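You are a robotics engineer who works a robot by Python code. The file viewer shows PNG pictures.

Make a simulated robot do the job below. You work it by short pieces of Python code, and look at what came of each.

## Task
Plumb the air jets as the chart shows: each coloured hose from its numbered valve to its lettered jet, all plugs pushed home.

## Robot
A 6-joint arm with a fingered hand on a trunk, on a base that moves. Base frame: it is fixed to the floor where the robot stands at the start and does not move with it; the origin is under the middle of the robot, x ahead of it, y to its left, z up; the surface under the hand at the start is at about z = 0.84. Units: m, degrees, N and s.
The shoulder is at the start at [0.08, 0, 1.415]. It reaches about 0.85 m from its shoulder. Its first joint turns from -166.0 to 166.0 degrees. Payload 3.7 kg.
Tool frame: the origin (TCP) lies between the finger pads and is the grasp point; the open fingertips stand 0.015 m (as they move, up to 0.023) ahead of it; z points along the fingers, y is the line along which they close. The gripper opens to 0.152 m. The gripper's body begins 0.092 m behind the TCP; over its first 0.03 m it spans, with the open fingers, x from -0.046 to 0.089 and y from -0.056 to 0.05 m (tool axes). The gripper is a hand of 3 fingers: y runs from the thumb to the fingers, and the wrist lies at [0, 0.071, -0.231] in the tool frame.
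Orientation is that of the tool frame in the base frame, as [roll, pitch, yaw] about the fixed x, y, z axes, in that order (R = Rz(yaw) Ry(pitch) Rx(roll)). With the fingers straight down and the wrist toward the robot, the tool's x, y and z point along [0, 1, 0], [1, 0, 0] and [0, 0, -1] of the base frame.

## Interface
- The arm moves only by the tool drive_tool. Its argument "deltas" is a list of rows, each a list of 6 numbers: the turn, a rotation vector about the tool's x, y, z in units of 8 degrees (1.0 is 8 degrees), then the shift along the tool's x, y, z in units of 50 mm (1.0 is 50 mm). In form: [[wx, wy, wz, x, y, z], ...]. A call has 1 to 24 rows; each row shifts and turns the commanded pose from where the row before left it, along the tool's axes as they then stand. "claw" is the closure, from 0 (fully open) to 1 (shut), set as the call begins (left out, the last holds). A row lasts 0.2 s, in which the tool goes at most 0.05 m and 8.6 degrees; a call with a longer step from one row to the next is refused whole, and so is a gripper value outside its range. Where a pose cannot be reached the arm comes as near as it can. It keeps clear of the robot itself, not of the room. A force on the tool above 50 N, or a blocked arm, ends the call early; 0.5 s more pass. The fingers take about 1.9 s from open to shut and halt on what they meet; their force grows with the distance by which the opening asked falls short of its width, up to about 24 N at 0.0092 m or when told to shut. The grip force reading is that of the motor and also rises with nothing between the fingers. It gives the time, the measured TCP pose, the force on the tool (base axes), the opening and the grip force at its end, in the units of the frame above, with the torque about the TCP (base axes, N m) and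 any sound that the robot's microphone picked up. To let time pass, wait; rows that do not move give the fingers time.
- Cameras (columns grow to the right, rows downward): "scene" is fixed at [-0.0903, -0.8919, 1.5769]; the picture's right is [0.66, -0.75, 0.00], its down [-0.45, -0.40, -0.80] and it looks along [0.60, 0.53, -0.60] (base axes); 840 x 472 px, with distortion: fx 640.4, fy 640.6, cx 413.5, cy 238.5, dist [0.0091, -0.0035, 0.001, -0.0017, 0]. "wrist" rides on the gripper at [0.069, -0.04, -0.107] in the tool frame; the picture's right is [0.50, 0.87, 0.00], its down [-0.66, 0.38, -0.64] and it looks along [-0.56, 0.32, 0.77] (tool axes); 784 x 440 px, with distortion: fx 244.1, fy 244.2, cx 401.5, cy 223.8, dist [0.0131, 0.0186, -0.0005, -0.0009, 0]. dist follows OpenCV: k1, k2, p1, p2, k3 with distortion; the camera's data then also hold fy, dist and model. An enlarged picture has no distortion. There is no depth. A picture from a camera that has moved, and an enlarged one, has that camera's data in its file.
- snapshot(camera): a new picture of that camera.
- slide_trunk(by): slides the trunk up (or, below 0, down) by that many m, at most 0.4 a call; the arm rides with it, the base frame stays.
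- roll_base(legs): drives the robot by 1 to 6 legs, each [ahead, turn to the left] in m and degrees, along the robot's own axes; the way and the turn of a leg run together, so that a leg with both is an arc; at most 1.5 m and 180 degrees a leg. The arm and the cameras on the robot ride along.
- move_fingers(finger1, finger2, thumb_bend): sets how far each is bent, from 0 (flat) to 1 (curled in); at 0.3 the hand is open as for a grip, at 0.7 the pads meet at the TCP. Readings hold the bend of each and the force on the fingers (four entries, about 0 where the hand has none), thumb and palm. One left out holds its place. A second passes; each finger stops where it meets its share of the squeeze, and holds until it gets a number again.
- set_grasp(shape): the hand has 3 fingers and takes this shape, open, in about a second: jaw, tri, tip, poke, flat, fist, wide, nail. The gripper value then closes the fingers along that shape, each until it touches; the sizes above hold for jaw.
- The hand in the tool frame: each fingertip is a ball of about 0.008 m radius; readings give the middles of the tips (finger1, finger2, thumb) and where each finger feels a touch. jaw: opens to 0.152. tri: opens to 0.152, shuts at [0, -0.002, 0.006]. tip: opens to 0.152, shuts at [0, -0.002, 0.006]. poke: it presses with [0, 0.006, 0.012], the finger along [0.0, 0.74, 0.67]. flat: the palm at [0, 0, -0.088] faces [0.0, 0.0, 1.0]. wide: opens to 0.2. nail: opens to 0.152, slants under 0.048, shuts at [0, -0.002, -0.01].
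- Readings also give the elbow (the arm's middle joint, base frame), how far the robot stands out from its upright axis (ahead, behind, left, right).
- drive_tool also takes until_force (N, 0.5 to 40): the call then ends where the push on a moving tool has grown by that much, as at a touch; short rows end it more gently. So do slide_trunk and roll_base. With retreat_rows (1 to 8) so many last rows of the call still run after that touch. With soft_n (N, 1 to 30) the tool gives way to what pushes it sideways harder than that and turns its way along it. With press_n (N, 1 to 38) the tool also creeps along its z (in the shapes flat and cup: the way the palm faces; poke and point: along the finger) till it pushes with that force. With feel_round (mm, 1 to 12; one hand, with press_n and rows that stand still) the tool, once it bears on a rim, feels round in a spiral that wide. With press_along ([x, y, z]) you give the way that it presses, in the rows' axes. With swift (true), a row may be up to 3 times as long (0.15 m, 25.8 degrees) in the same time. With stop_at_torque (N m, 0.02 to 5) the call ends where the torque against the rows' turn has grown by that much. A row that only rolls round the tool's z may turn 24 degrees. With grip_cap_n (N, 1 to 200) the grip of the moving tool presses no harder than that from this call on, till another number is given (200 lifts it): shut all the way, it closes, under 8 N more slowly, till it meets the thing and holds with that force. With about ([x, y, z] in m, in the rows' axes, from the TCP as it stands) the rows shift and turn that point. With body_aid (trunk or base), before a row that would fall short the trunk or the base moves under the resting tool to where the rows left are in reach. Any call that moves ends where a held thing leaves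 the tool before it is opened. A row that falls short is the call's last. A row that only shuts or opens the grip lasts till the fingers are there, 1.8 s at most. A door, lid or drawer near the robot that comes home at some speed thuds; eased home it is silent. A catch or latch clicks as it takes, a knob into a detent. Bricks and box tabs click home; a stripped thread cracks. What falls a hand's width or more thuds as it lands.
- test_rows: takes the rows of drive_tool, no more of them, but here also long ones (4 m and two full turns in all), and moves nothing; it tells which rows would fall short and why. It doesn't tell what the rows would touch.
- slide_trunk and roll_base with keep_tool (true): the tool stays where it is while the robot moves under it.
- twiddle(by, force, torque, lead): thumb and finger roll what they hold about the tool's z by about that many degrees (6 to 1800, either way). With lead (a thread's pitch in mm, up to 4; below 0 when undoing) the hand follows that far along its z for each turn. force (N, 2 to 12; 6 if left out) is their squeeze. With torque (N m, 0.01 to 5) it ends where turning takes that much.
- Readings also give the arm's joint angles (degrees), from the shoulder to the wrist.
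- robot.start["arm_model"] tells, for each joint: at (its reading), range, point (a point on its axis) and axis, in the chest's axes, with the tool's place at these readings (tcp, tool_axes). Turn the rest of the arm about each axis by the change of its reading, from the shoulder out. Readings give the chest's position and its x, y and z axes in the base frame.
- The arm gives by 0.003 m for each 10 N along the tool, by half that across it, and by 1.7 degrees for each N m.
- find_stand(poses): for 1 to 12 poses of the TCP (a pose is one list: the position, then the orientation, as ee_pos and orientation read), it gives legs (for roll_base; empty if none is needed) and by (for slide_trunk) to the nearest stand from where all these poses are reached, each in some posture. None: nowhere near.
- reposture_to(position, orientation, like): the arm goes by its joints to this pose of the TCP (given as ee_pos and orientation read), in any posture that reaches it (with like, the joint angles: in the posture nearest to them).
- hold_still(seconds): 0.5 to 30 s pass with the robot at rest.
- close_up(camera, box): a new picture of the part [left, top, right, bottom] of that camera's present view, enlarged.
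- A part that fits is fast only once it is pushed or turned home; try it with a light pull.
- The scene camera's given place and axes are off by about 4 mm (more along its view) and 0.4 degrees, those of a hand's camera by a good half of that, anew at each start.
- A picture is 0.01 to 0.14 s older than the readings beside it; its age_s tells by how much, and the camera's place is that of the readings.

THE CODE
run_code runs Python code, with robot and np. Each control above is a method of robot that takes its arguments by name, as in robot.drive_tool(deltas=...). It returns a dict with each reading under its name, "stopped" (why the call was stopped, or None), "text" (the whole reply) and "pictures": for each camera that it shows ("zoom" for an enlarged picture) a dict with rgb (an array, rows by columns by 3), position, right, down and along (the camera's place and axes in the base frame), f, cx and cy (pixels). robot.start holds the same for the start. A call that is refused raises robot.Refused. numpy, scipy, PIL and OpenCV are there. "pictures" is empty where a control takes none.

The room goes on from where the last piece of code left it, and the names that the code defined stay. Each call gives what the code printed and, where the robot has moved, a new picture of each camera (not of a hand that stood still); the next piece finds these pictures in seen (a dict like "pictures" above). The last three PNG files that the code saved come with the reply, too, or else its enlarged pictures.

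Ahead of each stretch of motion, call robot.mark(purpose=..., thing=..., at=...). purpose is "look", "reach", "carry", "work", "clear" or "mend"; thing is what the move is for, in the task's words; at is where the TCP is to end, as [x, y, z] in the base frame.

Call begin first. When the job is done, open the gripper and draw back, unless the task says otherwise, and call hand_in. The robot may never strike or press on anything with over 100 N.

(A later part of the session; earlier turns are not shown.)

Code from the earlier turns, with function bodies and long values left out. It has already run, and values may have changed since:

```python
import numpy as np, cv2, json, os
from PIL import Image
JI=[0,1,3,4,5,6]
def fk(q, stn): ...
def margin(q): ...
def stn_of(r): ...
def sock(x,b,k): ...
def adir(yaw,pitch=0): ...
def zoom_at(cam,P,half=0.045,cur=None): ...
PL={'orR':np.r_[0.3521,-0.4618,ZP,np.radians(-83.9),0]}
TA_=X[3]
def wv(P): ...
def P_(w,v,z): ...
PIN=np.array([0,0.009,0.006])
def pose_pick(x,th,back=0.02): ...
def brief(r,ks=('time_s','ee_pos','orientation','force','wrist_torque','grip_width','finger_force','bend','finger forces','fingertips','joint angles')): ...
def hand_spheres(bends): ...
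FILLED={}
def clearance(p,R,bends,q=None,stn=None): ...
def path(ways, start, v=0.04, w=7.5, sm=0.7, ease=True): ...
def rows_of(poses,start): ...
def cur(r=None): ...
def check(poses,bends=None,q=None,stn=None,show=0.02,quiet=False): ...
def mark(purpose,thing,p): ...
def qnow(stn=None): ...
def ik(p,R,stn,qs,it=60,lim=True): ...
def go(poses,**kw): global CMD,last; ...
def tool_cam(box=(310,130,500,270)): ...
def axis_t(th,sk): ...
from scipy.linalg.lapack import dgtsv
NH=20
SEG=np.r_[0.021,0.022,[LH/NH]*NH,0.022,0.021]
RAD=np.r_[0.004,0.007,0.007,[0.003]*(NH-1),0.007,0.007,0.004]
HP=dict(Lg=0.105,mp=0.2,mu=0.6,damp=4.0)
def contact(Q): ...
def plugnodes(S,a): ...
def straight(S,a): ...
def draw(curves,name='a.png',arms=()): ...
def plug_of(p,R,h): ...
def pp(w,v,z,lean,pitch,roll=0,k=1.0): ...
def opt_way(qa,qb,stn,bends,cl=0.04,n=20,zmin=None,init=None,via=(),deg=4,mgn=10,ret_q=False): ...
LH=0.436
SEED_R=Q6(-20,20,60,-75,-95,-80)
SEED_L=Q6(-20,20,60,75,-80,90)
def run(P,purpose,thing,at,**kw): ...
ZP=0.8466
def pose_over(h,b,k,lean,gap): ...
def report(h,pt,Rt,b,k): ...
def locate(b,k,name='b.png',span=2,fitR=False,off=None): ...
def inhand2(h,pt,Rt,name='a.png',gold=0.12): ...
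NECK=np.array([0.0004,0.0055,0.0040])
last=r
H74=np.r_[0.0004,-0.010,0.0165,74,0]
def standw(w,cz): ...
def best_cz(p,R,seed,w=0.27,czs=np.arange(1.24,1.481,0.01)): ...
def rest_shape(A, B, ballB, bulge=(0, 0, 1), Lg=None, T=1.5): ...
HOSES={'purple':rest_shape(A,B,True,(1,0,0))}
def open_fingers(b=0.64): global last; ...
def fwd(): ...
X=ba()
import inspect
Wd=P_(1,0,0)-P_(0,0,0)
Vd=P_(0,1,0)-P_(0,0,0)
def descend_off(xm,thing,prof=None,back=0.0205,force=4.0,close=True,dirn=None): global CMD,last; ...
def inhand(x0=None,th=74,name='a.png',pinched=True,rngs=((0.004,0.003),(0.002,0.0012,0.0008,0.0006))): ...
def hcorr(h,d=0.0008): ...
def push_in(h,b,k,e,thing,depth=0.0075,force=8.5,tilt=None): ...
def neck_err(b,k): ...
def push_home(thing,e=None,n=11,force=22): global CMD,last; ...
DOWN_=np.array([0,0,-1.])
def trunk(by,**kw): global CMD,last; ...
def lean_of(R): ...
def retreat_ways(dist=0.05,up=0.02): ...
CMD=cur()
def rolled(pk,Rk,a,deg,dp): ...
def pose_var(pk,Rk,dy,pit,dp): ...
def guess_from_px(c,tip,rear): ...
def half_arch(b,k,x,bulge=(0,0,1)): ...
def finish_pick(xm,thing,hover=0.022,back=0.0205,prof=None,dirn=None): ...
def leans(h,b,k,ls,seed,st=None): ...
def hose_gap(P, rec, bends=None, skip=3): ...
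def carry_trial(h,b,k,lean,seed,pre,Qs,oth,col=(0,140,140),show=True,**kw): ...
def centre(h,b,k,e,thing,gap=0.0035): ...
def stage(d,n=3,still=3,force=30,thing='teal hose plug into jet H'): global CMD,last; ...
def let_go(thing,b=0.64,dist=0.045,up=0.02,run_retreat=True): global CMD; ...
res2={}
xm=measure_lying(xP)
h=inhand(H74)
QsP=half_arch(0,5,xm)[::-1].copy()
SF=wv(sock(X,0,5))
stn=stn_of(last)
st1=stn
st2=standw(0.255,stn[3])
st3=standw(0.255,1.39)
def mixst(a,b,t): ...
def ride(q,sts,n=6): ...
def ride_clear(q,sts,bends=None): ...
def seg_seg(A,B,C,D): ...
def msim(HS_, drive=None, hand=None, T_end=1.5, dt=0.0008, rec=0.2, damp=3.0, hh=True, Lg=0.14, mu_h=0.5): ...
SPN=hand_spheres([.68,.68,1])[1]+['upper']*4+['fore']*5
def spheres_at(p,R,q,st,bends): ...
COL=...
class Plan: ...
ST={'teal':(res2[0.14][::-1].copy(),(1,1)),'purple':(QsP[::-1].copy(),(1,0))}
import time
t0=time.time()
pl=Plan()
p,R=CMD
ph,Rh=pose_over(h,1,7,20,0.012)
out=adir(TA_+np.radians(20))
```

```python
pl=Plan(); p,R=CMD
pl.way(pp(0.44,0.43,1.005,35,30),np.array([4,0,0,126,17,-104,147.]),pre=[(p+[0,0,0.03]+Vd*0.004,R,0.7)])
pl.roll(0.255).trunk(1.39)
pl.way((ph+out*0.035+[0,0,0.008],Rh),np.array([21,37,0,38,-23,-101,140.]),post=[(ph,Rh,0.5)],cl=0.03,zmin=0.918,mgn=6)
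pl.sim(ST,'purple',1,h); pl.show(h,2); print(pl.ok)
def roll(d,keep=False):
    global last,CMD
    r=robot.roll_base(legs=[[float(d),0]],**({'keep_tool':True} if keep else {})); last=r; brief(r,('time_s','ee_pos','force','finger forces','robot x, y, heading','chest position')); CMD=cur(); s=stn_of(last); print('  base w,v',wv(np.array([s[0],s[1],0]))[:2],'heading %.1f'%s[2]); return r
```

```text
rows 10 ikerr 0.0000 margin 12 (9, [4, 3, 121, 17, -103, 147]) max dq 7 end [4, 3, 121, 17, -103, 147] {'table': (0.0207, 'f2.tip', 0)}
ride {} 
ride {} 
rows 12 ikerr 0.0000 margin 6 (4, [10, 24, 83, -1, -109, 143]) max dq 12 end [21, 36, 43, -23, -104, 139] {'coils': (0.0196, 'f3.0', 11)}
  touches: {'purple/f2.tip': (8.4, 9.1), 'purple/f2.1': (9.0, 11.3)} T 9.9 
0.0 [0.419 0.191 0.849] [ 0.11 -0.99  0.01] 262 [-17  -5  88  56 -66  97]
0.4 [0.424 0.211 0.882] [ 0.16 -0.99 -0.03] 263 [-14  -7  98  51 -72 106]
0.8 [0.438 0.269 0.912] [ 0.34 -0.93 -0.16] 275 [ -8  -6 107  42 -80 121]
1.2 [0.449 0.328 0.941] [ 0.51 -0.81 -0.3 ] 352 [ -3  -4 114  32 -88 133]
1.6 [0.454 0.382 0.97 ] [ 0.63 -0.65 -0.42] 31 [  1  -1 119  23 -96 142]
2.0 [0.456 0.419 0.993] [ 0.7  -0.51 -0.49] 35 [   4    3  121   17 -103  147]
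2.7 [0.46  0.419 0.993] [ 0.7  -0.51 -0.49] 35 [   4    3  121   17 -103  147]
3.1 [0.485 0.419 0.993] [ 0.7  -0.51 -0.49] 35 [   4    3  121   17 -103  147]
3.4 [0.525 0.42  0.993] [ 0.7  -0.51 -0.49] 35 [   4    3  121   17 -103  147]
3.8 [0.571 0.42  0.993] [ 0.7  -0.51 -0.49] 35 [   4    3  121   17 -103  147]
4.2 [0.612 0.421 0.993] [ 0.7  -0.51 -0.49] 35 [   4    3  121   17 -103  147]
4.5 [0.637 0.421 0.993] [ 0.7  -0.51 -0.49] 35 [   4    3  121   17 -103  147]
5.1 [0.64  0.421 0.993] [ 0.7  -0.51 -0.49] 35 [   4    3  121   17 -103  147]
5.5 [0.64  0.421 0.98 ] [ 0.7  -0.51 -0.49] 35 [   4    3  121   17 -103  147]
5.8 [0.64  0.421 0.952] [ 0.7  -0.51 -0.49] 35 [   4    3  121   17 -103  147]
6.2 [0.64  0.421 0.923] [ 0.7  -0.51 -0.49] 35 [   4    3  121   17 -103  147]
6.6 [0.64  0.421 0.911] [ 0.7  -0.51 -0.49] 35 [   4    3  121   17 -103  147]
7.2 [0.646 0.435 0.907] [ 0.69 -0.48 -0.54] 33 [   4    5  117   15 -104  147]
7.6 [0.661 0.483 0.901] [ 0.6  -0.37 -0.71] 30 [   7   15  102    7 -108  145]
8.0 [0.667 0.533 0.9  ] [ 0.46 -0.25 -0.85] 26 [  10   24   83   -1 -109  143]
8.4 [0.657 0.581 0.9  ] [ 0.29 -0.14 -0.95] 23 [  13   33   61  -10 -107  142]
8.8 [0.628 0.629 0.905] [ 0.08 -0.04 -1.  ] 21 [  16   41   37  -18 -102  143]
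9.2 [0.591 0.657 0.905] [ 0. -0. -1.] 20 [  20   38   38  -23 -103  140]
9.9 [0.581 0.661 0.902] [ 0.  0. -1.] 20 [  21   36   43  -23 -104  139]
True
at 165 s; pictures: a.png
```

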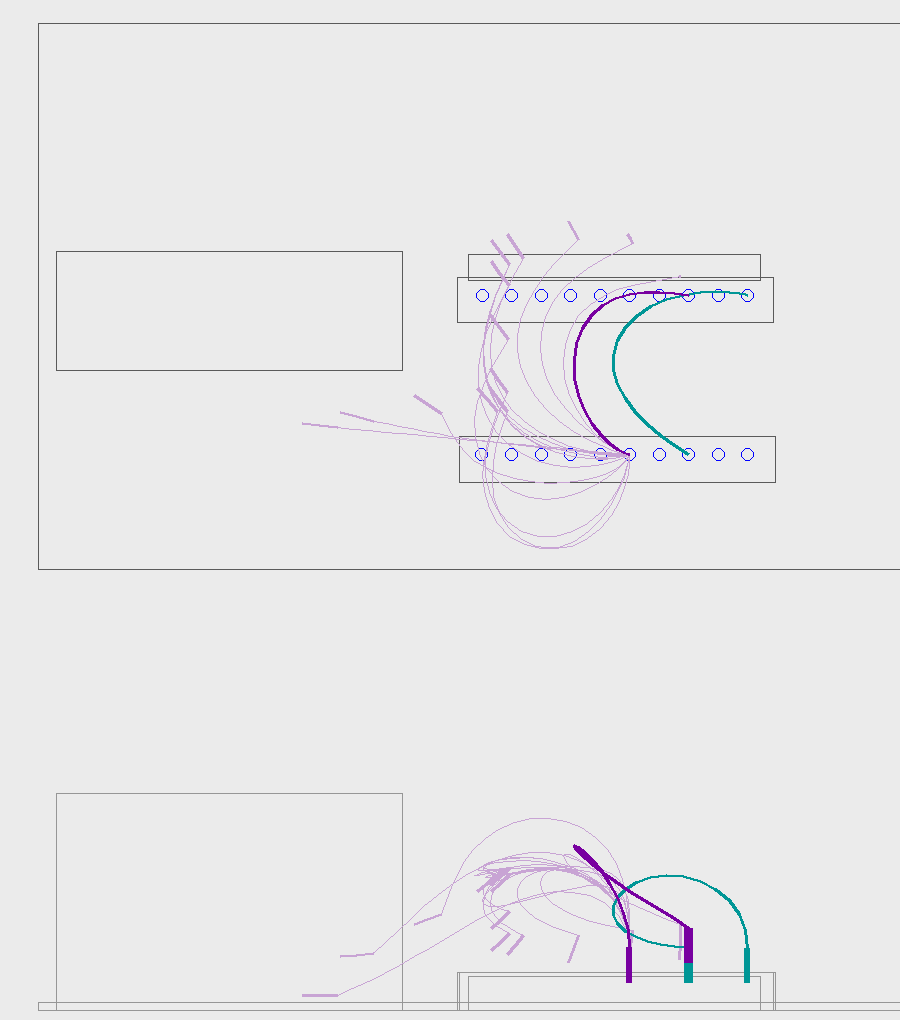

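```python
pe=pose_over(h,1,7,20,-0.013)[0]
run(pl.steps[0][1],'carry','purple hose plug to valve 8',pe)
r=roll(pl.steps[1][1]); print(r['text'][-400:])
```

```text
err mm [ 2.9 -0.2 -1.1] deg [-0.   0.   0.2]
stopped: None | time_s 167.5 | ee_pos [0.4924, -0.3761, 1.0075] | force [0.6, -0.2, -0.5] | wrist_torque [0.01, -0.01, 0.0] | bend [0.69, 0.68, 1.0] | finger forces [10.1, 10.7, 0.0, 0.0, 0.0, 0.0] | joint angles [3.9, 3.0, 0.0, 120.7, 16.7, -102.5, 147.1] | chest position [0.1124, -0.399, 1.4721]
   extra: {'touch': [[0.0056, 0.0068, 0.0062], [-0.0075, 0.007, 0.0064], None], "joints allow a turn about the tool's z of": [20.0, -20.0]}
stopped: None | time_s 169.5 | ee_pos [0.6815, -0.3596, 1.0069] | force [0.4, 0.4, 0.2] | finger forces [10.2, 10.5, 0.0, 0.1, 0.0, 0.0] | robot x, y, heading [0.3032, -0.3832, 5.1] | chest position [0.3035, -0.3811, 1.4707]
   extra: {'touch': [[0.0068, 0.0076, 0.0064], [-0.0071, 0.0068, 0.0057], None]}
  base w,v [0.2628 0.4103] heading 5.1
068, 0.0076, 0.0064], [-0.0071, 0.0068, 0.0057], -]
joint angles: [3.7, 3.2, 0.0, 120.4, 16.7, -102.8, 147.2]
elbow: [0.4317, -0.3731, 1.1326]
trunk travel left (down, up): [-0.832, 0.008]
robot x, y, heading: [0.3032, -0.3832, 5.1]
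stands out: [0.507, 0.268, 0.304, 0.304]
chest position: [0.3035, -0.3811, 1.4707]
chest axes: [[0.996, 0.0892, -0.0019], [-0.0892, 0.996, 0.0], [0.0019, 0.0002, 1.0]]
at 170 s; pictures: scene, wrist
```

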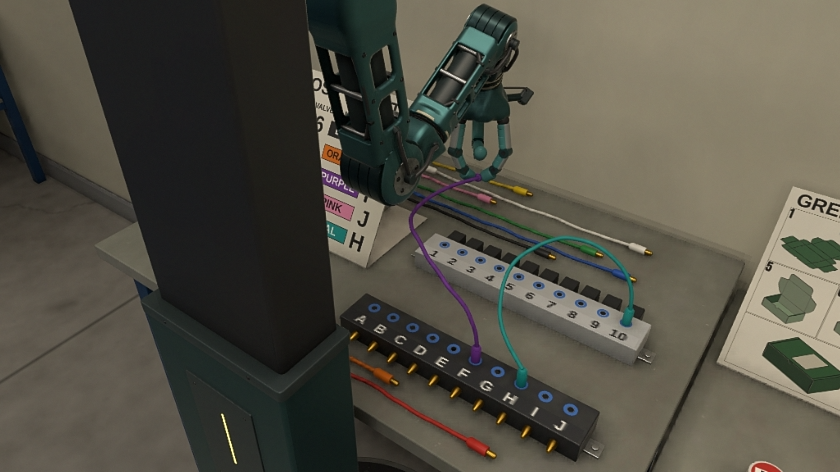

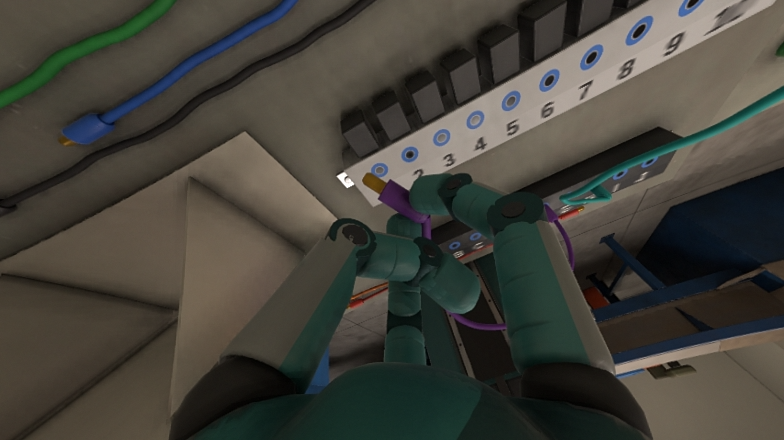

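```python
WSEEN=dict(seen['wrist']); 
trunk(1.395-stn_of(last)[3])
pl=Plan(); pl.way((ph+out*0.035+[0,0,0.008],Rh),np.array([21,37,0,38,-23,-101,140.]),post=[(ph,Rh,0.5)],cl=0.03,zmin=0.918,mgn=6); print(pl.ok)
if pl.ok:
    run(pl.steps[0][1],'carry','purple hose plug to valve 8',pe)
    h=inhand(h,name='a.png'); pt,Rt=locate(1,7); e=report(hcorr(h),pt,Rt,1,7)
```

```text
stopped: None | time_s 171.0 | ee_pos [0.6801, -0.3581, 0.934] | force [0.2, -0.4, 0.3] | joint angles [3.7, 3.3, 0.0, 120.4, 16.8, -102.8, 147.2] | chest position [0.2996, -0.3824, 1.3962]
   extra: {'touch': [[0.0056, 0.0072, 0.0056], [-0.0064, 0.0066, 0.0056], None]}
rows 12 ikerr 0.0000 margin 6 (5, [7, 19, 86, -12, -109, 144]) max dq 16 end [21, 35, 42, -23, -103, 139] {'coils': (0.0196, 'f3.0', 11)}
True
  err mm [-0.5 -0.3 -0.6] deg [ 0.16  0.   -0.  ]
stopped: None | time_s 174.2 | ee_pos [0.6535, -0.5938, 0.9179] | force [-0.2, 0.3, 0.3] | wrist_torque [0.02, 0.0, 0.0] | bend [0.69, 0.68, 1.0] | finger forces [10.1, 10.4, 0.1, 0.0, 0.0, 0.0] | joint angles [21.0, 35.0, 0.0, 43.0, -23.2, -103.5, 138.5] | chest position [0.2998, -0.3826, 1.3963]
   extra: {'touch': [[0.0066, 0.0072, 0.0059], [-0.0069, 0.0068, 0.0056], None], "joints allow a turn about the tool's z of": [40.0, -20.0]}
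in hand: shoulder [ 0.0007 -0.0137  0.0122] theta 77.8 skew 0.3 pinch back 0.0235 x 0.0006 out 0.0013 [97] med 0.121 tipmid -0.0006
locate: n [28, 40, 40, 40] med px 0.06 tool - reading mm (w,v,z) [-3.1 -1.8  0.5] deg [-0.03 -0.08 -0.08] dR -0.00009
pin tip - socket (w,v,z) mm [-0.6 -1.3 11.6] tilt (w,v) deg [3.7 0.1]
at 174 s; pictures: scene, wrist, a.png, b.png
```

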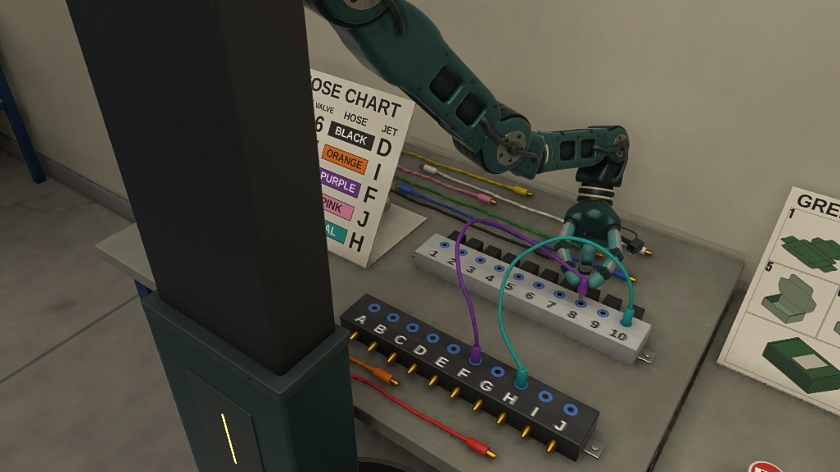

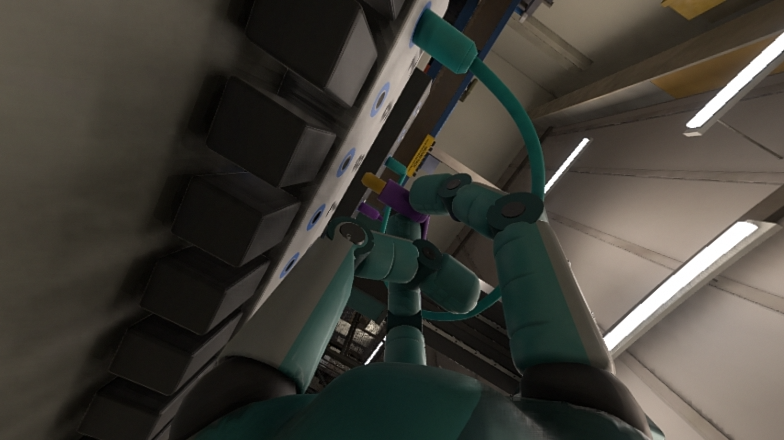

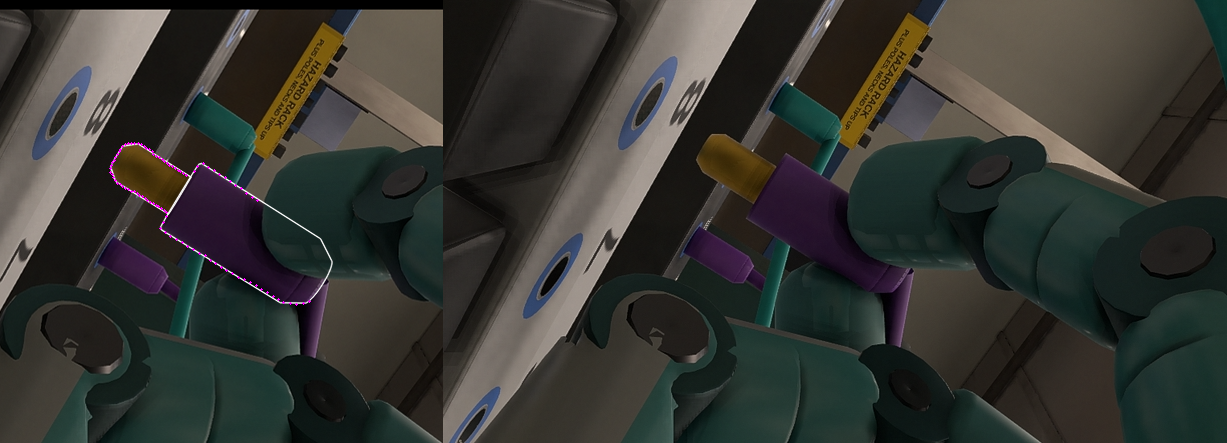

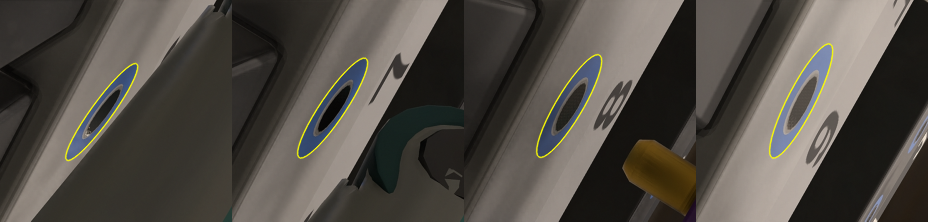

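```python
h2=inhand2(h,pt,Rt); e2=report(h2,pt,Rt,1,7)
```

```text
two views: shoulder [ 0.0006 -0.0136  0.0126] theta 75.4 skew -1.1 x 0.0010 [96, 64] med 0.157
pin tip - socket (w,v,z) mm [-2.5 -1.6 11.4] tilt (w,v) deg [ 0.9 -0.4]
at 174 s; pictures: a.png
```

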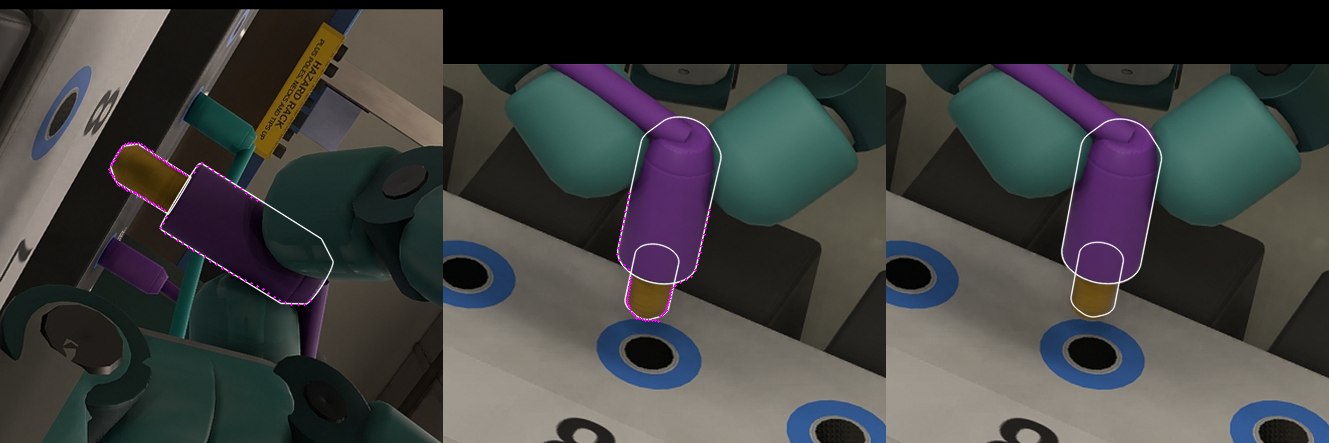

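```python
def centre(g,b,k,e,thing,gap=0.0035):
    p,R=CMD; d=-(Wd*e[0]+Vd*e[1]); dz=gap-e[2]; n=max(2,int(np.ceil(-dz/0.004)))
    P=[(p+d*min(1,(i+1)/(n-0.5))+[0,0,dz*(i+1)/n],R) for i in range(n)]; mark('carry',thing,p+d+[0,0,-e[2]-0.013]); go(P,until_force=5)
    pt,Rt=locate(b,k); return report(g,pt,Rt,b,k),pt,Rt
e,pt,Rt=centre(h2,1,7,np.array([-0.0023,-0.0016,0.0114]),'purple hose plug to valve 8')
h3=inhand2(h2,pt,Rt,name='c.png'); e3=report(h3,pt,Rt,1,7); e=(e+e3)/2
if np.hypot(*e[:2])<0.002:
    r=push_in(h3,1,7,e,'purple hose plug into valve 8',depth=0.012,force=8.0)
ct,cw=tool_cam(); Image.fromarray(ct['rgb']).save('a.png')
```

```text
err mm [-0.3  0.  -0.2] deg [ 0.25  0.04 -0.  ]
stopped: None | time_s 174.9 | ee_pos [0.6561, -0.5948, 0.9104] | force [0.3, -0.7, 0.2] | wrist_torque [0.01, 0.0, -0.01] | bend [0.69, 0.68, 1.0] | finger forces [10.1, 10.4, 0.0, 0.1, 0.1, 0.0] | joint angles [21.1, 37.2, 0.0, 37.1, -22.9, -100.1, 140.0] | chest position [0.3001, -0.3826, 1.3962]
   extra: {'touch': [[0.0059, 0.0079, 0.0062], [-0.0069, 0.0058, 0.0058], None], "joints allow a turn about the tool's z of": [40.0, -10.0]}
locate: n [0, 18, 40, 40] med px 0.07 tool - reading mm (w,v,z) [-2.4 -1.6  1. ] deg [-0.14 -0.04 -0.09] dR -0.00009
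pin tip - socket (w,v,z) mm [ 0.7 -0.1  4.4] tilt (w,v) deg [ 0.8 -0.4]
two views: shoulder [ 0.0003 -0.0134  0.013 ] theta 75.1 skew -1.1 x 0.0008 [96, 65] med 0.141
pin tip - socket (w,v,z) mm [ 0.1 -0.2  4.6] tilt (w,v) deg [ 0.6 -0.4]
  err mm [ 1.9 -1.1  3.5] deg [ 0.12  0.09 -0.01]
stopped: stopped in row 11: the force on the tool changed by as much as was asked; the commanded pose now lies on the row's line, as far along as the tool got | time_s 177.5 | ee_pos [0.6579, -0.5961, 0.8975] | force [-1.0, 1.7, 2.2] | wrist_torque [0.0, 0.05, 0.02] | bend [0.69, 0.68, 1.0] | finger forces [9.5, 11.3, 0.1, 0.1, 0.1, 0.1] | joint angles [21.2, 41.3, 0.0, 25.5, -22.6, -93.1, 142.8] | chest position [0.2995, -0.382, 1.3962]
   extra: {'touch': [[0.006, 0.007, 0.006], [-0.0067, 0.0065, 0.0063], None], "joints allow a turn about the tool's z of": [30.0, 0.0], 'stopped in row 11': "the force on the tool changed by as much as was asked; the commanded pose now lies on the row's line, as far along as the tool got"}
  went down mm 12.9 => depth about 8.4
at 178 s; pictures: scene, wrist, b.png, c.png, a.png
```

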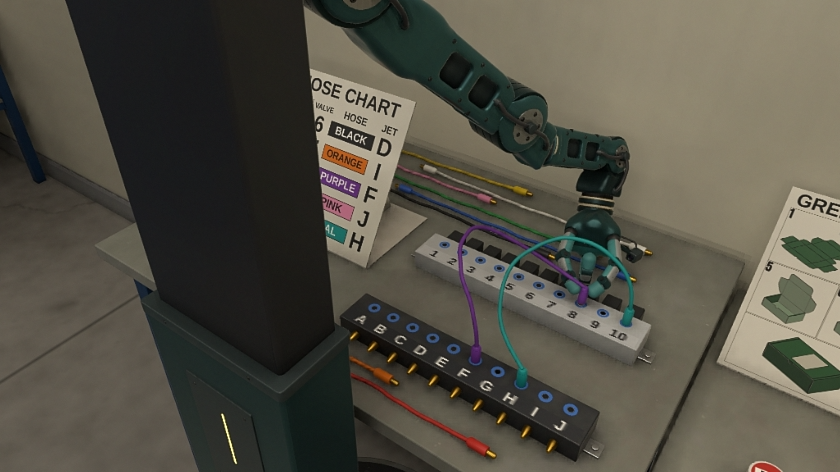

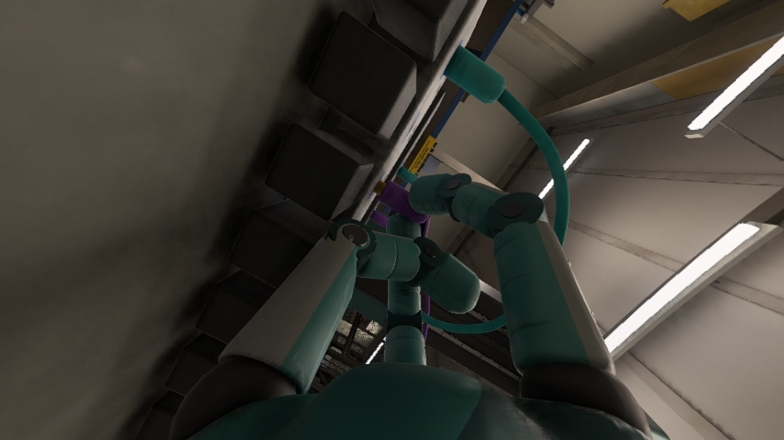

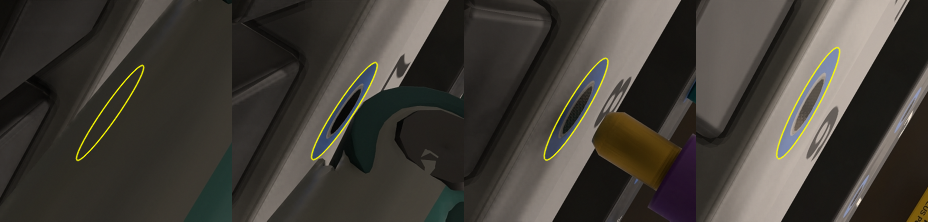

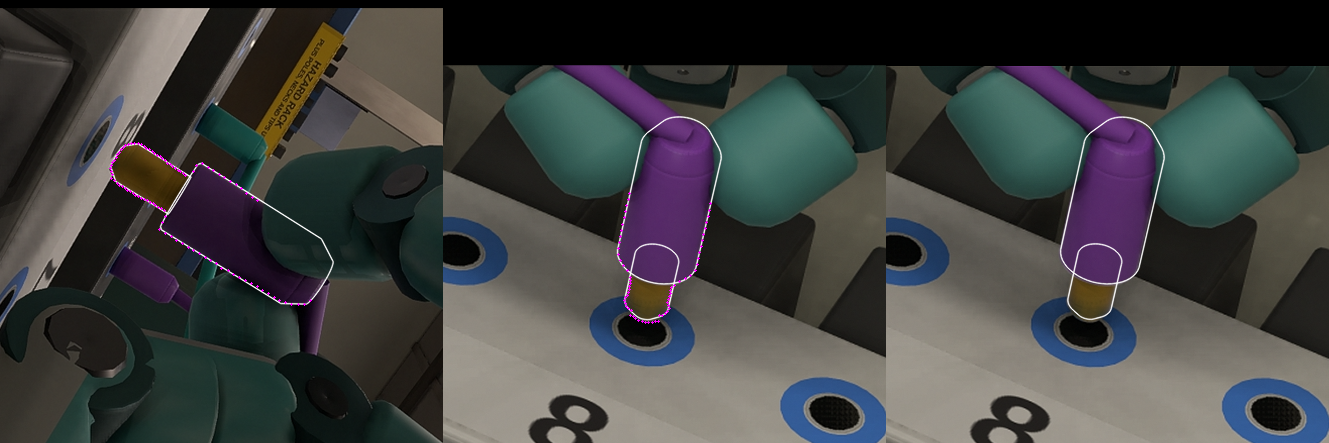

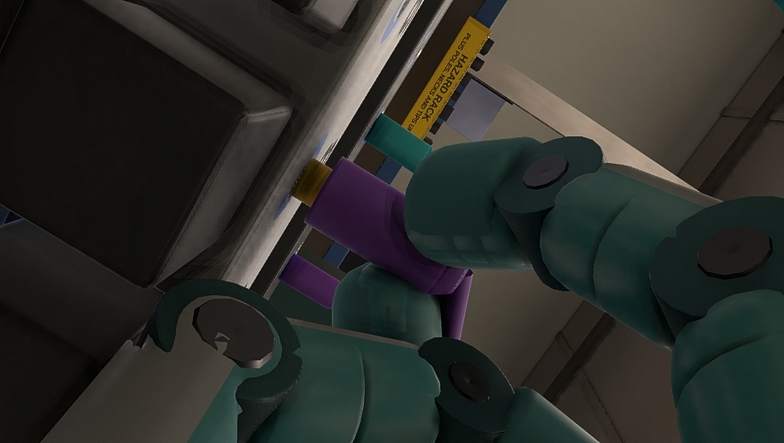

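```python
def to_neck(g,thing,up=0.0365,b=0.64):
    global CMD
    open_fingers(b); CMD=cur(); p,R=CMD; a0=axis_t(g[3],g[4]); s=(g[:3]-PIN)@a0; c=g[:3]-a0*s; s=s-0.0007
    A=c+R.T@np.array([0,0,up-s]); d=R@(A-NECK); print('  shift (w,v,z) mm',np.round(wv(d)*1000,1))
    P=[(p+d*np.array([0.6,0.6,0.35]),R),(p+d*np.array([1,1,0.75]),R),(p+d,R)]
    mark('reach',thing,P[-1][0]); go(P)
to_neck(h3,'back of the purple plug')
e=neck_err(1,7); p,R=CMD
print(robot.test_rows(deltas=rows_of([(p+[0,0,-0.002*(i+1)],R) for i in range(14)],CMD))['text'])
ct,cw=tool_cam(); z=zoom_at('scene',sock(X,1,7)+[0,0,0.03],0.04); Image.fromarray(np.hstack([ct['rgb'],cv2.resize(z['rgb'],(576,443))])).save('a.png')
```

```text
stopped: None | time_s 178.8 | ee_pos [0.6566, -0.5966, 0.8966] | force [0.3, 0.7, -0.2] | bend [0.64, 0.64, 0.99] | finger forces [0.0, 0.0, 0.0, 0.0, 0.5, 0.0]
   extra: {'mean force': [-0.1, 0.51, 0.7], 'touch': [None, None, [0.0038, -0.0356, -0.0368]]}
  shift (w,v,z) mm [-3.5  1.6 16.6]
  err mm [1.2 0.1 0.6] deg [ 0.13 -0.05 -0.2 ]
stopped: None | time_s 179.8 | ee_pos [0.6544, -0.5985, 0.9138] | force [0.3, -0.3, -0.7] | wrist_torque [0.0, -0.04, -0.02] | bend [0.64, 0.64, 1.0] | finger forces [0.1, 0.0, 0.0, 0.0, 0.1, 0.0] | joint angles [21.6, 36.2, 0.0, 39.8, -23.2, -101.4, 138.8] | chest position [0.2999, -0.3825, 1.3962]
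   extra: {"joints allow a turn about the tool's z of": [40.0, -10.0]}
locate: n [0, 24, 30, 40] med px 0.09 tool - reading mm (w,v,z) [-2.8 -1.6  0.7] deg [-0.21  0.13  0.13] dR -0.00009
NECK - socket mm [ 0.7  2.  41.2]
every row is in reach
fingertips at the last pose, as now bent (base frame): [[0.654, -0.618, 0.894], [0.638, -0.586, 0.894], [0.68, -0.585, 0.925]]
at 180 s; pictures: scene, wrist, b.png, a.png
```

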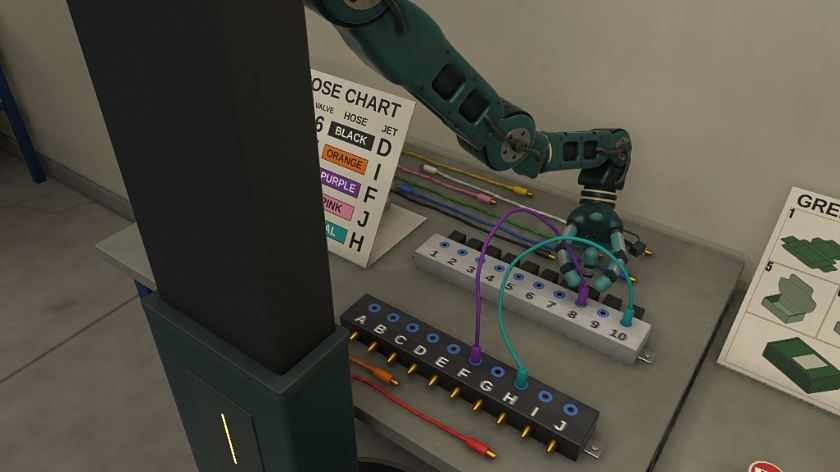

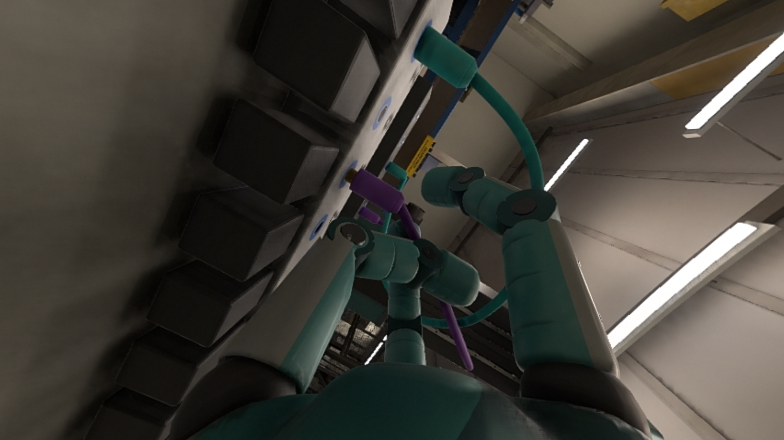

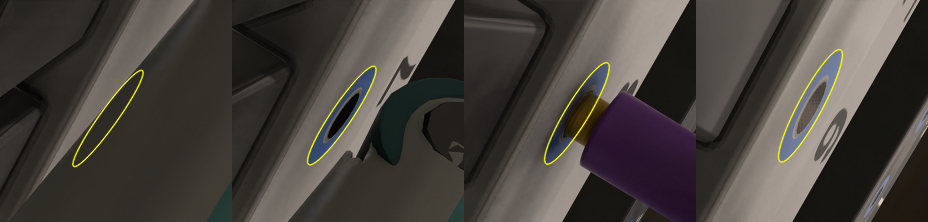

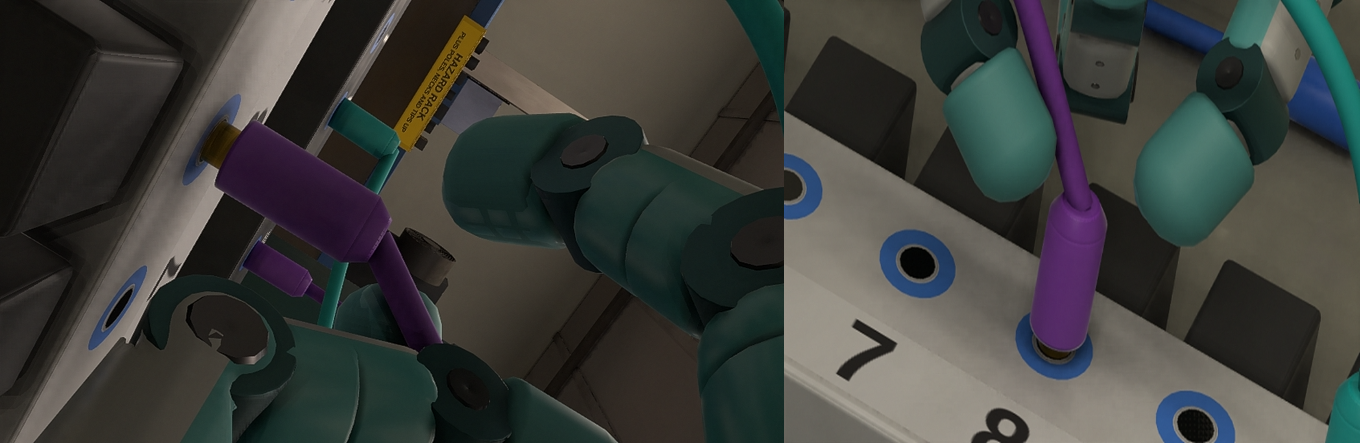

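```python
def push_home(thing,e=None,n=14,force=30,comp=(0,0)):
    global last,CMD
    p,R=CMD; d=np.zeros(3) if e is None else -(Wd*e[0]+Vd*e[1]); mark('work',thing,p+d+[0,0,-0.008])
    r=robot.move_fingers(finger1=0.9,finger2=0.9); last=r; brief(r,('time_s','ee_pos','force','bend','finger forces'))
    c=Wd*comp[0]+Vd*comp[1]; P=[(p+d*min(1,(i+1)/1.5)+[0,0,-0.002*(i+0.5)]+c*max(0,0.002*(i-1)),R) for i in range(n)]
    r=go(P,until_force=force); print('SOUND:',[l for l in r['text'].split('\n') if 'heard' in l]); return r
r=push_home('purple hose plug into valve 8',e,n=13,force=28)
ct,cw=tool_cam(); z=zoom_at('scene',sock(X,1,7)+[0,0,0.03],0.04); Image.fromarray(np.hstack([ct['rgb'],cv2.resize(z['rgb'],(576,443))])).save('a.png')
```

```text
stopped: None | time_s 181.1 | ee_pos [0.6527, -0.5994, 0.9139] | force [-1.2, 0.1, 0.7] | bend [0.71, 0.7, 1.0] | finger forces [0.0, 0.0, 0.1, 0.0, 0.1, 0.1]
   extra: {'mean force': [-1.01, 0.27, 0.41]}
  err mm [ 2.  -0.2 15.3] deg [-0.75  0.41  0.19]
stopped: stopped in row 13: the force on the tool changed by as much as was asked; the commanded pose now lies on the row's line, as far along as the tool got | time_s 184.1 | ee_pos [0.6543, -0.5969, 0.9035] | force [-1.1, -1.5, 4.5] | wrist_torque [-0.03, 0.0, 0.04] | bend [0.71, 0.7, 1.0] | finger forces [6.5, 4.7, 0.0, 0.1, 0.0, 0.0] | joint angles [21.1, 38.8, 0.0, 31.5, -23.5, -96.6, 141.6] | chest position [0.299, -0.3816, 1.396]
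   extra: {'touch': [[0.0031, 0.0019, 0.0044], [-0.006, 0.0027, 0.0047], None], "joints allow a turn about the tool's z of": [40.0, -10.0], 'heard': 'snap', 'stopped in row 13': "the force on the tool changed by as much as was asked; the commanded pose now lies on the row's line, as far along as the tool got"}
SOUND: ['heard: snap']
at 184 s; pictures: scene, wrist, a.png
```

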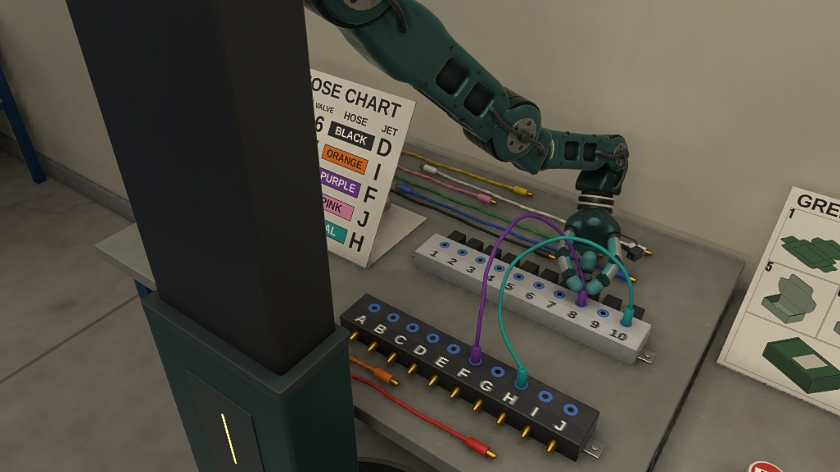

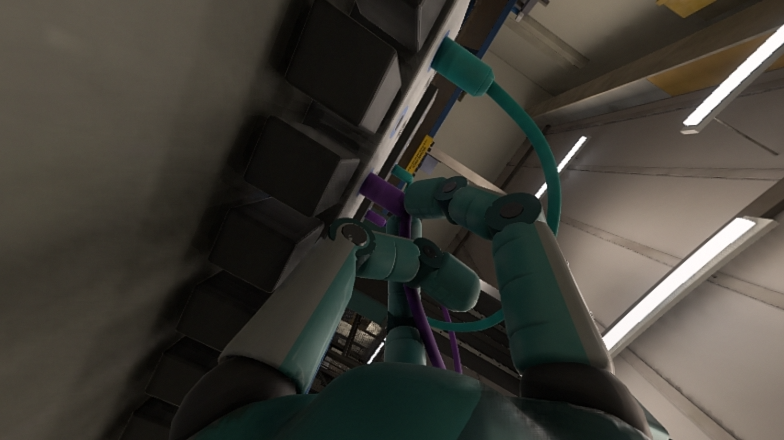

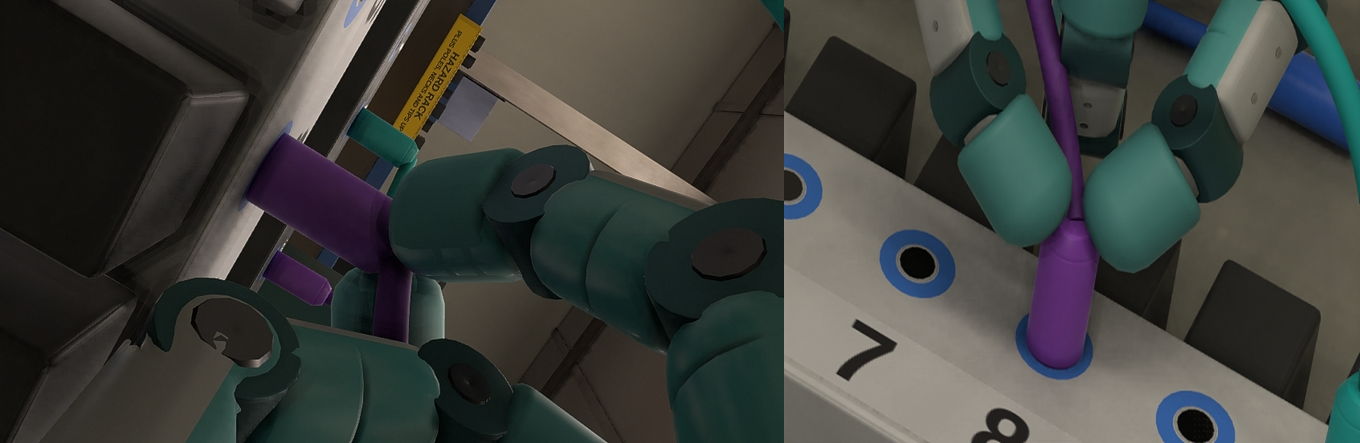

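```python
FILLED[(1,7)]='purple'
let_go('purple hose plug in valve 8',run_retreat=False)
S8=wv(sock(X,1,7)); Qp=pl0=None
Qp=np.array(res2[0.14]); 
# settle the purple arch, leaning toward -v, for planning
def arch(A,B,side=-1):
    a0=plugnodes(A,DOWN_); b0=plugnodes(B,DOWN_)[::-1]; c=b0[0]-a0[2]; c/=np.linalg.norm(c); s=np.cross(c,[0,0,1.]); s*=np.sign(s[1])*side; up=np.array([0,0,0.8])+0.6*s
    return rest_shape((A,DOWN_),(B,DOWN_),True,bulge=s*3,T=2.0)
ST={'teal':(res2[0.14][::-1].copy(),(1,1)),'purple':(arch(SF,S8),(1,1))}
fin,_=msim(ST,T_end=2.0); ST={k:(fin[k],ST[k][1]) for k in fin}; HOSES.update(fin); print(np.round(fin['purple'][3:23:2],3))
stn=stn_of(last); print({k:[ (np.round(wv(x[:3]),3).tolist(),round(np.degrees(x[3]-TA_))) for x in (v if isinstance(v,(list,tuple)) else [v])] for k,v in PL.items()})
def xw(w,v,yaw): return np.r_[P_(w,v,ZP),np.radians(yaw)+TA_,0]
def feas(p,R,st,seed,hov=0.05):
    q,e=ik(p,R,st,seed,lim=False); q2,e2=ik(p+[0,0,hov],R,st,q,lim=False); c=clearance(p,R,[.64,.64,1],q,st)
    return (round(min(margin(q),margin(q2),q[3]-18)) if max(e,e2)<1e-3 else -99),q
for w in (-0.1,-0.05,0,0.04,0.07):
    for cz in (1.39,1.41,1.44):
        st=standw(w,cz); o=[feas(*pose_pick(xw(0.303,0,90),74),st,SEED_L),feas(*pose_pick(xw(0.42,-0.11,70),74),st,SEED_L),feas(*pose_pick(xw(0.32,0.31,-100),74),st,SEED_R),feas(*pose_over(H74,0,8,185,-0.01),st,np.array([85,0,0,80,36,-77,-94.])),feas(*pose_pick(xw(0.30,0.30,101),74),st,SEED_L)]
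        print(w,cz,[a[0] for a in o])
```

```text
stopped: None | time_s 185.5 | ee_pos [0.6508, -0.596, 0.901] | force [1.3, 0.0, 1.0] | bend [0.64, 0.64, 1.0] | finger forces [0.0, 0.0, 0.0, 0.1, 0.0, 0.0]
   extra: {'mean force': [-0.2, -0.31, 1.07]}
  touches: {} T 0.0 
[[0.383 0.585 0.929]
 [0.394 0.567 0.967]
 [0.418 0.54  0.991]
 [0.452 0.514 0.998]
 [0.492 0.499 0.99 ]
 [0.531 0.501 0.971]
 [0.562 0.521 0.948]
 [0.58  0.555 0.929]
 [0.586 0.597 0.916]
 [0.584 0.64  0.91 ]]
{'orR': [([0.303, 0.496, 0.846], -90)], 'redR': [([0.281, 0.669, 0.846], -90)], 'redL': [([0.281, 0.171, 0.846], 90)], 'orL': [([0.303, -0.003, 0.846], 90)], 'puL': [([0.424, -0.066, 0.846], 90)], 'teL': [([0.449, 0.254, 0.846], 90)], 'teR': [([0.448, 0.752, 0.846], -90)], 'bkR': [([0.701, 0.553, 0.846], -91)], 'blR': [([0.727, 0.693, 0.846], -90)], 'grR': [([0.757, 0.62, 0.846], -90)], 'pkR': [([0.793, 0.377, 0.846], -91)], 'whR': [([0.816, 0.69, 0.846], -91)], 'yeR': [([0.862, 0.423, 0.846], -89)]}
-0.1 1.39 [47, -99, -17, 30, 1]
-0.1 1.41 [49, -99, -14, 34, 3]
-0.1 1.44 [39, -99, -9, 39, 7]
-0.05 1.39 [41, -99, -22, 25, -1]
-0.05 1.41 [44, -99, -20, 29, 2]
-0.05 1.44 [49, -99, -16, 34, 5]
0 1.39 [34, 18, -28, 20, -2]
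0 1.41 [37, 19, -25, 24, 0]
0 1.44 [42, -99, -21, 29, 4]
0.04 1.39 [29, 11, -32, 16, -3]
0.04 1.41 [31, 13, -30, 20, 0]
0.04 1.44 [36, 17, -26, 25, 3]
0.07 1.39 [24, 6, -36, 13, -3]
0.07 1.41 [27, 7, -33, 16, -1]
0.07 1.44 [31, 10, -29, 22, 3]
at 185 s; pictures: scene, wrist
```

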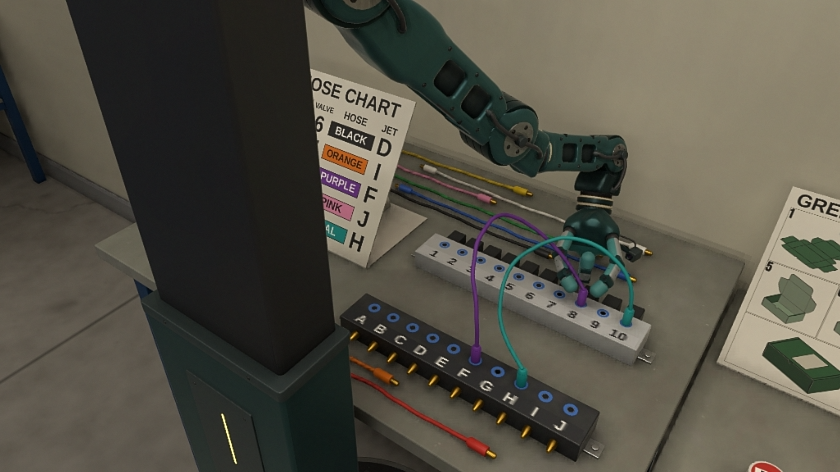

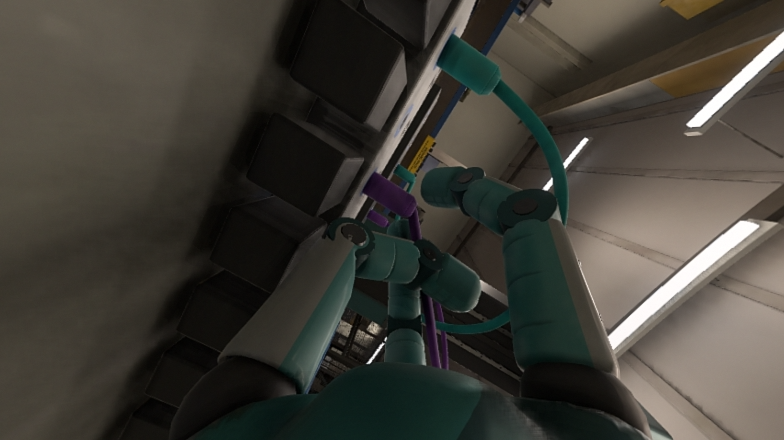

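```python
def lying(S,a):
    return straight(np.array(S,float),np.array(a,float))
xOL=xw(0.303,-0.003,90)
for v_,z_,lean,pit in ((0.42,1.10,50,0),(0.42,1.10,30,0),(0.42,1.06,50,10),(0.45,1.10,40,-15),(0.40,1.06,60,0),(0.45,1.08,45,0)):
  for w_ in (0.66,0.72):
    p,R,_=pp(w_,v_,z_,lean,pit); st=standw(0.263,1.396); q,e=ik(p,R,st,np.array([4,0,0,126,17,-104,147.]),lim=False); w=ride_clear(q,[st,standw(0.263,1.46),standw(0.04,1.46)],[.64,.64,1])
    print(w_,v_,z_,lean,pit,np.round(q[JI]),round(margin(q)),{k:x for k,x in w.items() if x[0]<0.05})
```

```text
0.66 0.42 1.1 50 0 [  23.   17.  142.   62. -116.  157.] -1 {'h_purple': (0.037, 'upper')}
0.72 0.42 1.1 50 0 [  19.   22.  130.   56. -111.  153.] 4 {}
0.66 0.42 1.1 30 0 [  18.   13.  150.   42. -112.  166.] -3 {'h_purple': (0.041, 'upper')}
0.72 0.42 1.1 30 0 [  14.   19.  138.   37. -106.  163.] 9 {'h_purple': (0.049, 'upper')}
0.66 0.42 1.06 50 10 [  15.   14.  138.   48. -118.  151.] -3 {'h_purple': (0.043, 'upper')}
0.72 0.42 1.06 50 10 [  12.   21.  125.   44. -113.  147.] 2 {}
0.66 0.45 1.1 40 -15 [  39.    7.  143.   71. -101.  150.] 4 {'h_purple': (0.039, 'upper')}
0.72 0.45 1.1 40 -15 [ 31.  13. 133.  65. -96. 148.] 14 {'h_purple': (0.03, 'upper')}
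0.66 0.4 1.06 60 0 [  20.   11.  136.   63. -114.  145.] 1 {'h_purple': (0.04, 'upper')}
0.72 0.4 1.06 60 0 [  16.   19.  124.   59. -109.  141.] 6 {'h_purple': (0.046, 'upper')}
0.66 0.45 1.08 45 0 [  28.   13.  140.   60. -113.  152.] 2 {'h_purple': (0.032, 'upper')}
0.72 0.45 1.08 45 0 [  23.   20.  129.   54. -108.  149.] 7 {'h_purple': (0.041, 'upper')}
at 185 s; pictures: none, as the robot has not moved
```

```python
CMD=cur(); pl=Plan([.64,.64,1])
pl.arm(retreat_ways(0.05,0.012)).trunk(1.465)
qT=np.array([9,22,0,98,15,-88,128.]); pT,RT=fk(qT,pl.st)[:2]; print(wv(pT),wv(RT[:,2]))
pl.way((pT,RT),qT,cl=0.04).roll(0.03)
pk,Rk=pose_pick(xOL,74,0.0205)
pl.way((pk+[0,0,0.06],Rk),SEED_L,post=[(pk+[0,0,0.022],Rk,0.55)],cl=0.04,v=0.048,w=8.2)
ST0=dict(ST); pl.sim(ST); pl.show(H74,3); print(pl.ok)
```

```text
rows 3 ikerr 0.1361 margin 12 (1, [19, 55, 14, -22, -83, 149]) max dq 14 end [17, 62, 14, -22, -78, 152] {'coils': (0.0098, 'f3.0', 0), 'wall': (0.007, 'fore', 2), 'plug8': (0.0049, 'f2.tip', 0), 'h_purple': (-0.0079, 'f2.tip', 0)}
ride {'wall': (0.001, 'wrist')} 
[0.8093 0.5062 1.0332] [ 0.0719  0.3043 -0.9498]
rows 10 ikerr 0.0000 margin 23 (5, [14, 26, 85, 1, -92, 134]) max dq 15 end [9, 22, 98, 15, -88, 128] {'wall': (0.0155, 'wrist', 0)}
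ride {'wall': (0.027, 'cam')} 
rows 16 ikerr 0.0000 margin 26 (3, [-4, 12, 108, 21, -89, 132]) max dq 6 end [-55, 6, 81, 43, -46, 125] {'table': (0.0231, 'f1.tip', 15)}
  touches: {'purple/f2.1': (0.0, 0.0), 'purple/f2.tip': (0.0, 0.2)} T 11.9 
0.0 [0.574 0.665 0.887] [-0.01  0.02 -1.  ] 20 [ 21  38  33 -23 -97 141]
0.6 [0.621 0.648 0.899] [-0.01  0.02 -1.  ] 20 [ 17  62  14 -22 -78 152]
1.5 [0.754 0.691 0.982] [ 0.44  0.16 -0.89] 29 [ 17  62  14 -22 -78 152]
2.0 [0.754 0.691 1.024] [ 0.44  0.16 -0.89] 29 [ 17  62  14 -22 -78 152]
2.8 [0.754 0.691 1.037] [ 0.44  0.16 -0.89] 29 [ 17  62  14 -22 -78 152]
3.4 [0.735 0.664 0.984] [ 0.57  0.01 -0.82] 33 [ 19  39  58 -11 -90 141]
4.0 [0.763 0.592 0.989] [ 0.73 -0.24 -0.64] 55 [ 14  26  85   1 -92 134]
4.6 [0.803 0.52  1.01 ] [ 0.77 -0.47 -0.43] 94 [ 10  21  98  13 -89 129]
5.5 [0.815 0.505 1.016] [ 0.76 -0.52 -0.4 ] 103 [  9  22  98  15 -88 128]
6.1 [0.767 0.505 1.016] [ 0.76 -0.52 -0.4 ] 103 [  9  22  98  15 -88 128]
6.6 [0.69  0.504 1.016] [ 0.76 -0.52 -0.4 ] 103 [  9  22  98  15 -88 128]
7.2 [0.62  0.503 1.016] [ 0.76 -0.52 -0.4 ] 103 [  9  22  98  15 -88 128]
7.8 [0.589 0.502 1.016] [ 0.76 -0.52 -0.4 ] 103 [  9  22  98  15 -88 128]
8.6 [0.566 0.448 1.001] [ 0.7  -0.6  -0.37] 110 [  4  17 103  18 -88 129]
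9.2 [0.51  0.33  0.984] [ 0.55 -0.76 -0.34] 119 [ -9  10 109  22 -89 134]
9.8 [0.444 0.212 0.963] [ 0.36 -0.89 -0.26] 170 [-24   5 111  26 -84 138]
10.4 [0.372 0.099 0.931] [ 0.17 -0.98 -0.12] 259 [-39   2 104  33 -68 136]
11.0 [0.309 0.005 0.897] [ 0.01 -1.   -0.01] 269 [-54   5  90  39 -52 131]
11.9 [ 0.303 -0.004  0.866] [ 0. -1. -0.] 270 [-55   6  81  43 -46 125]
False
at 185 s; pictures: a.png
```

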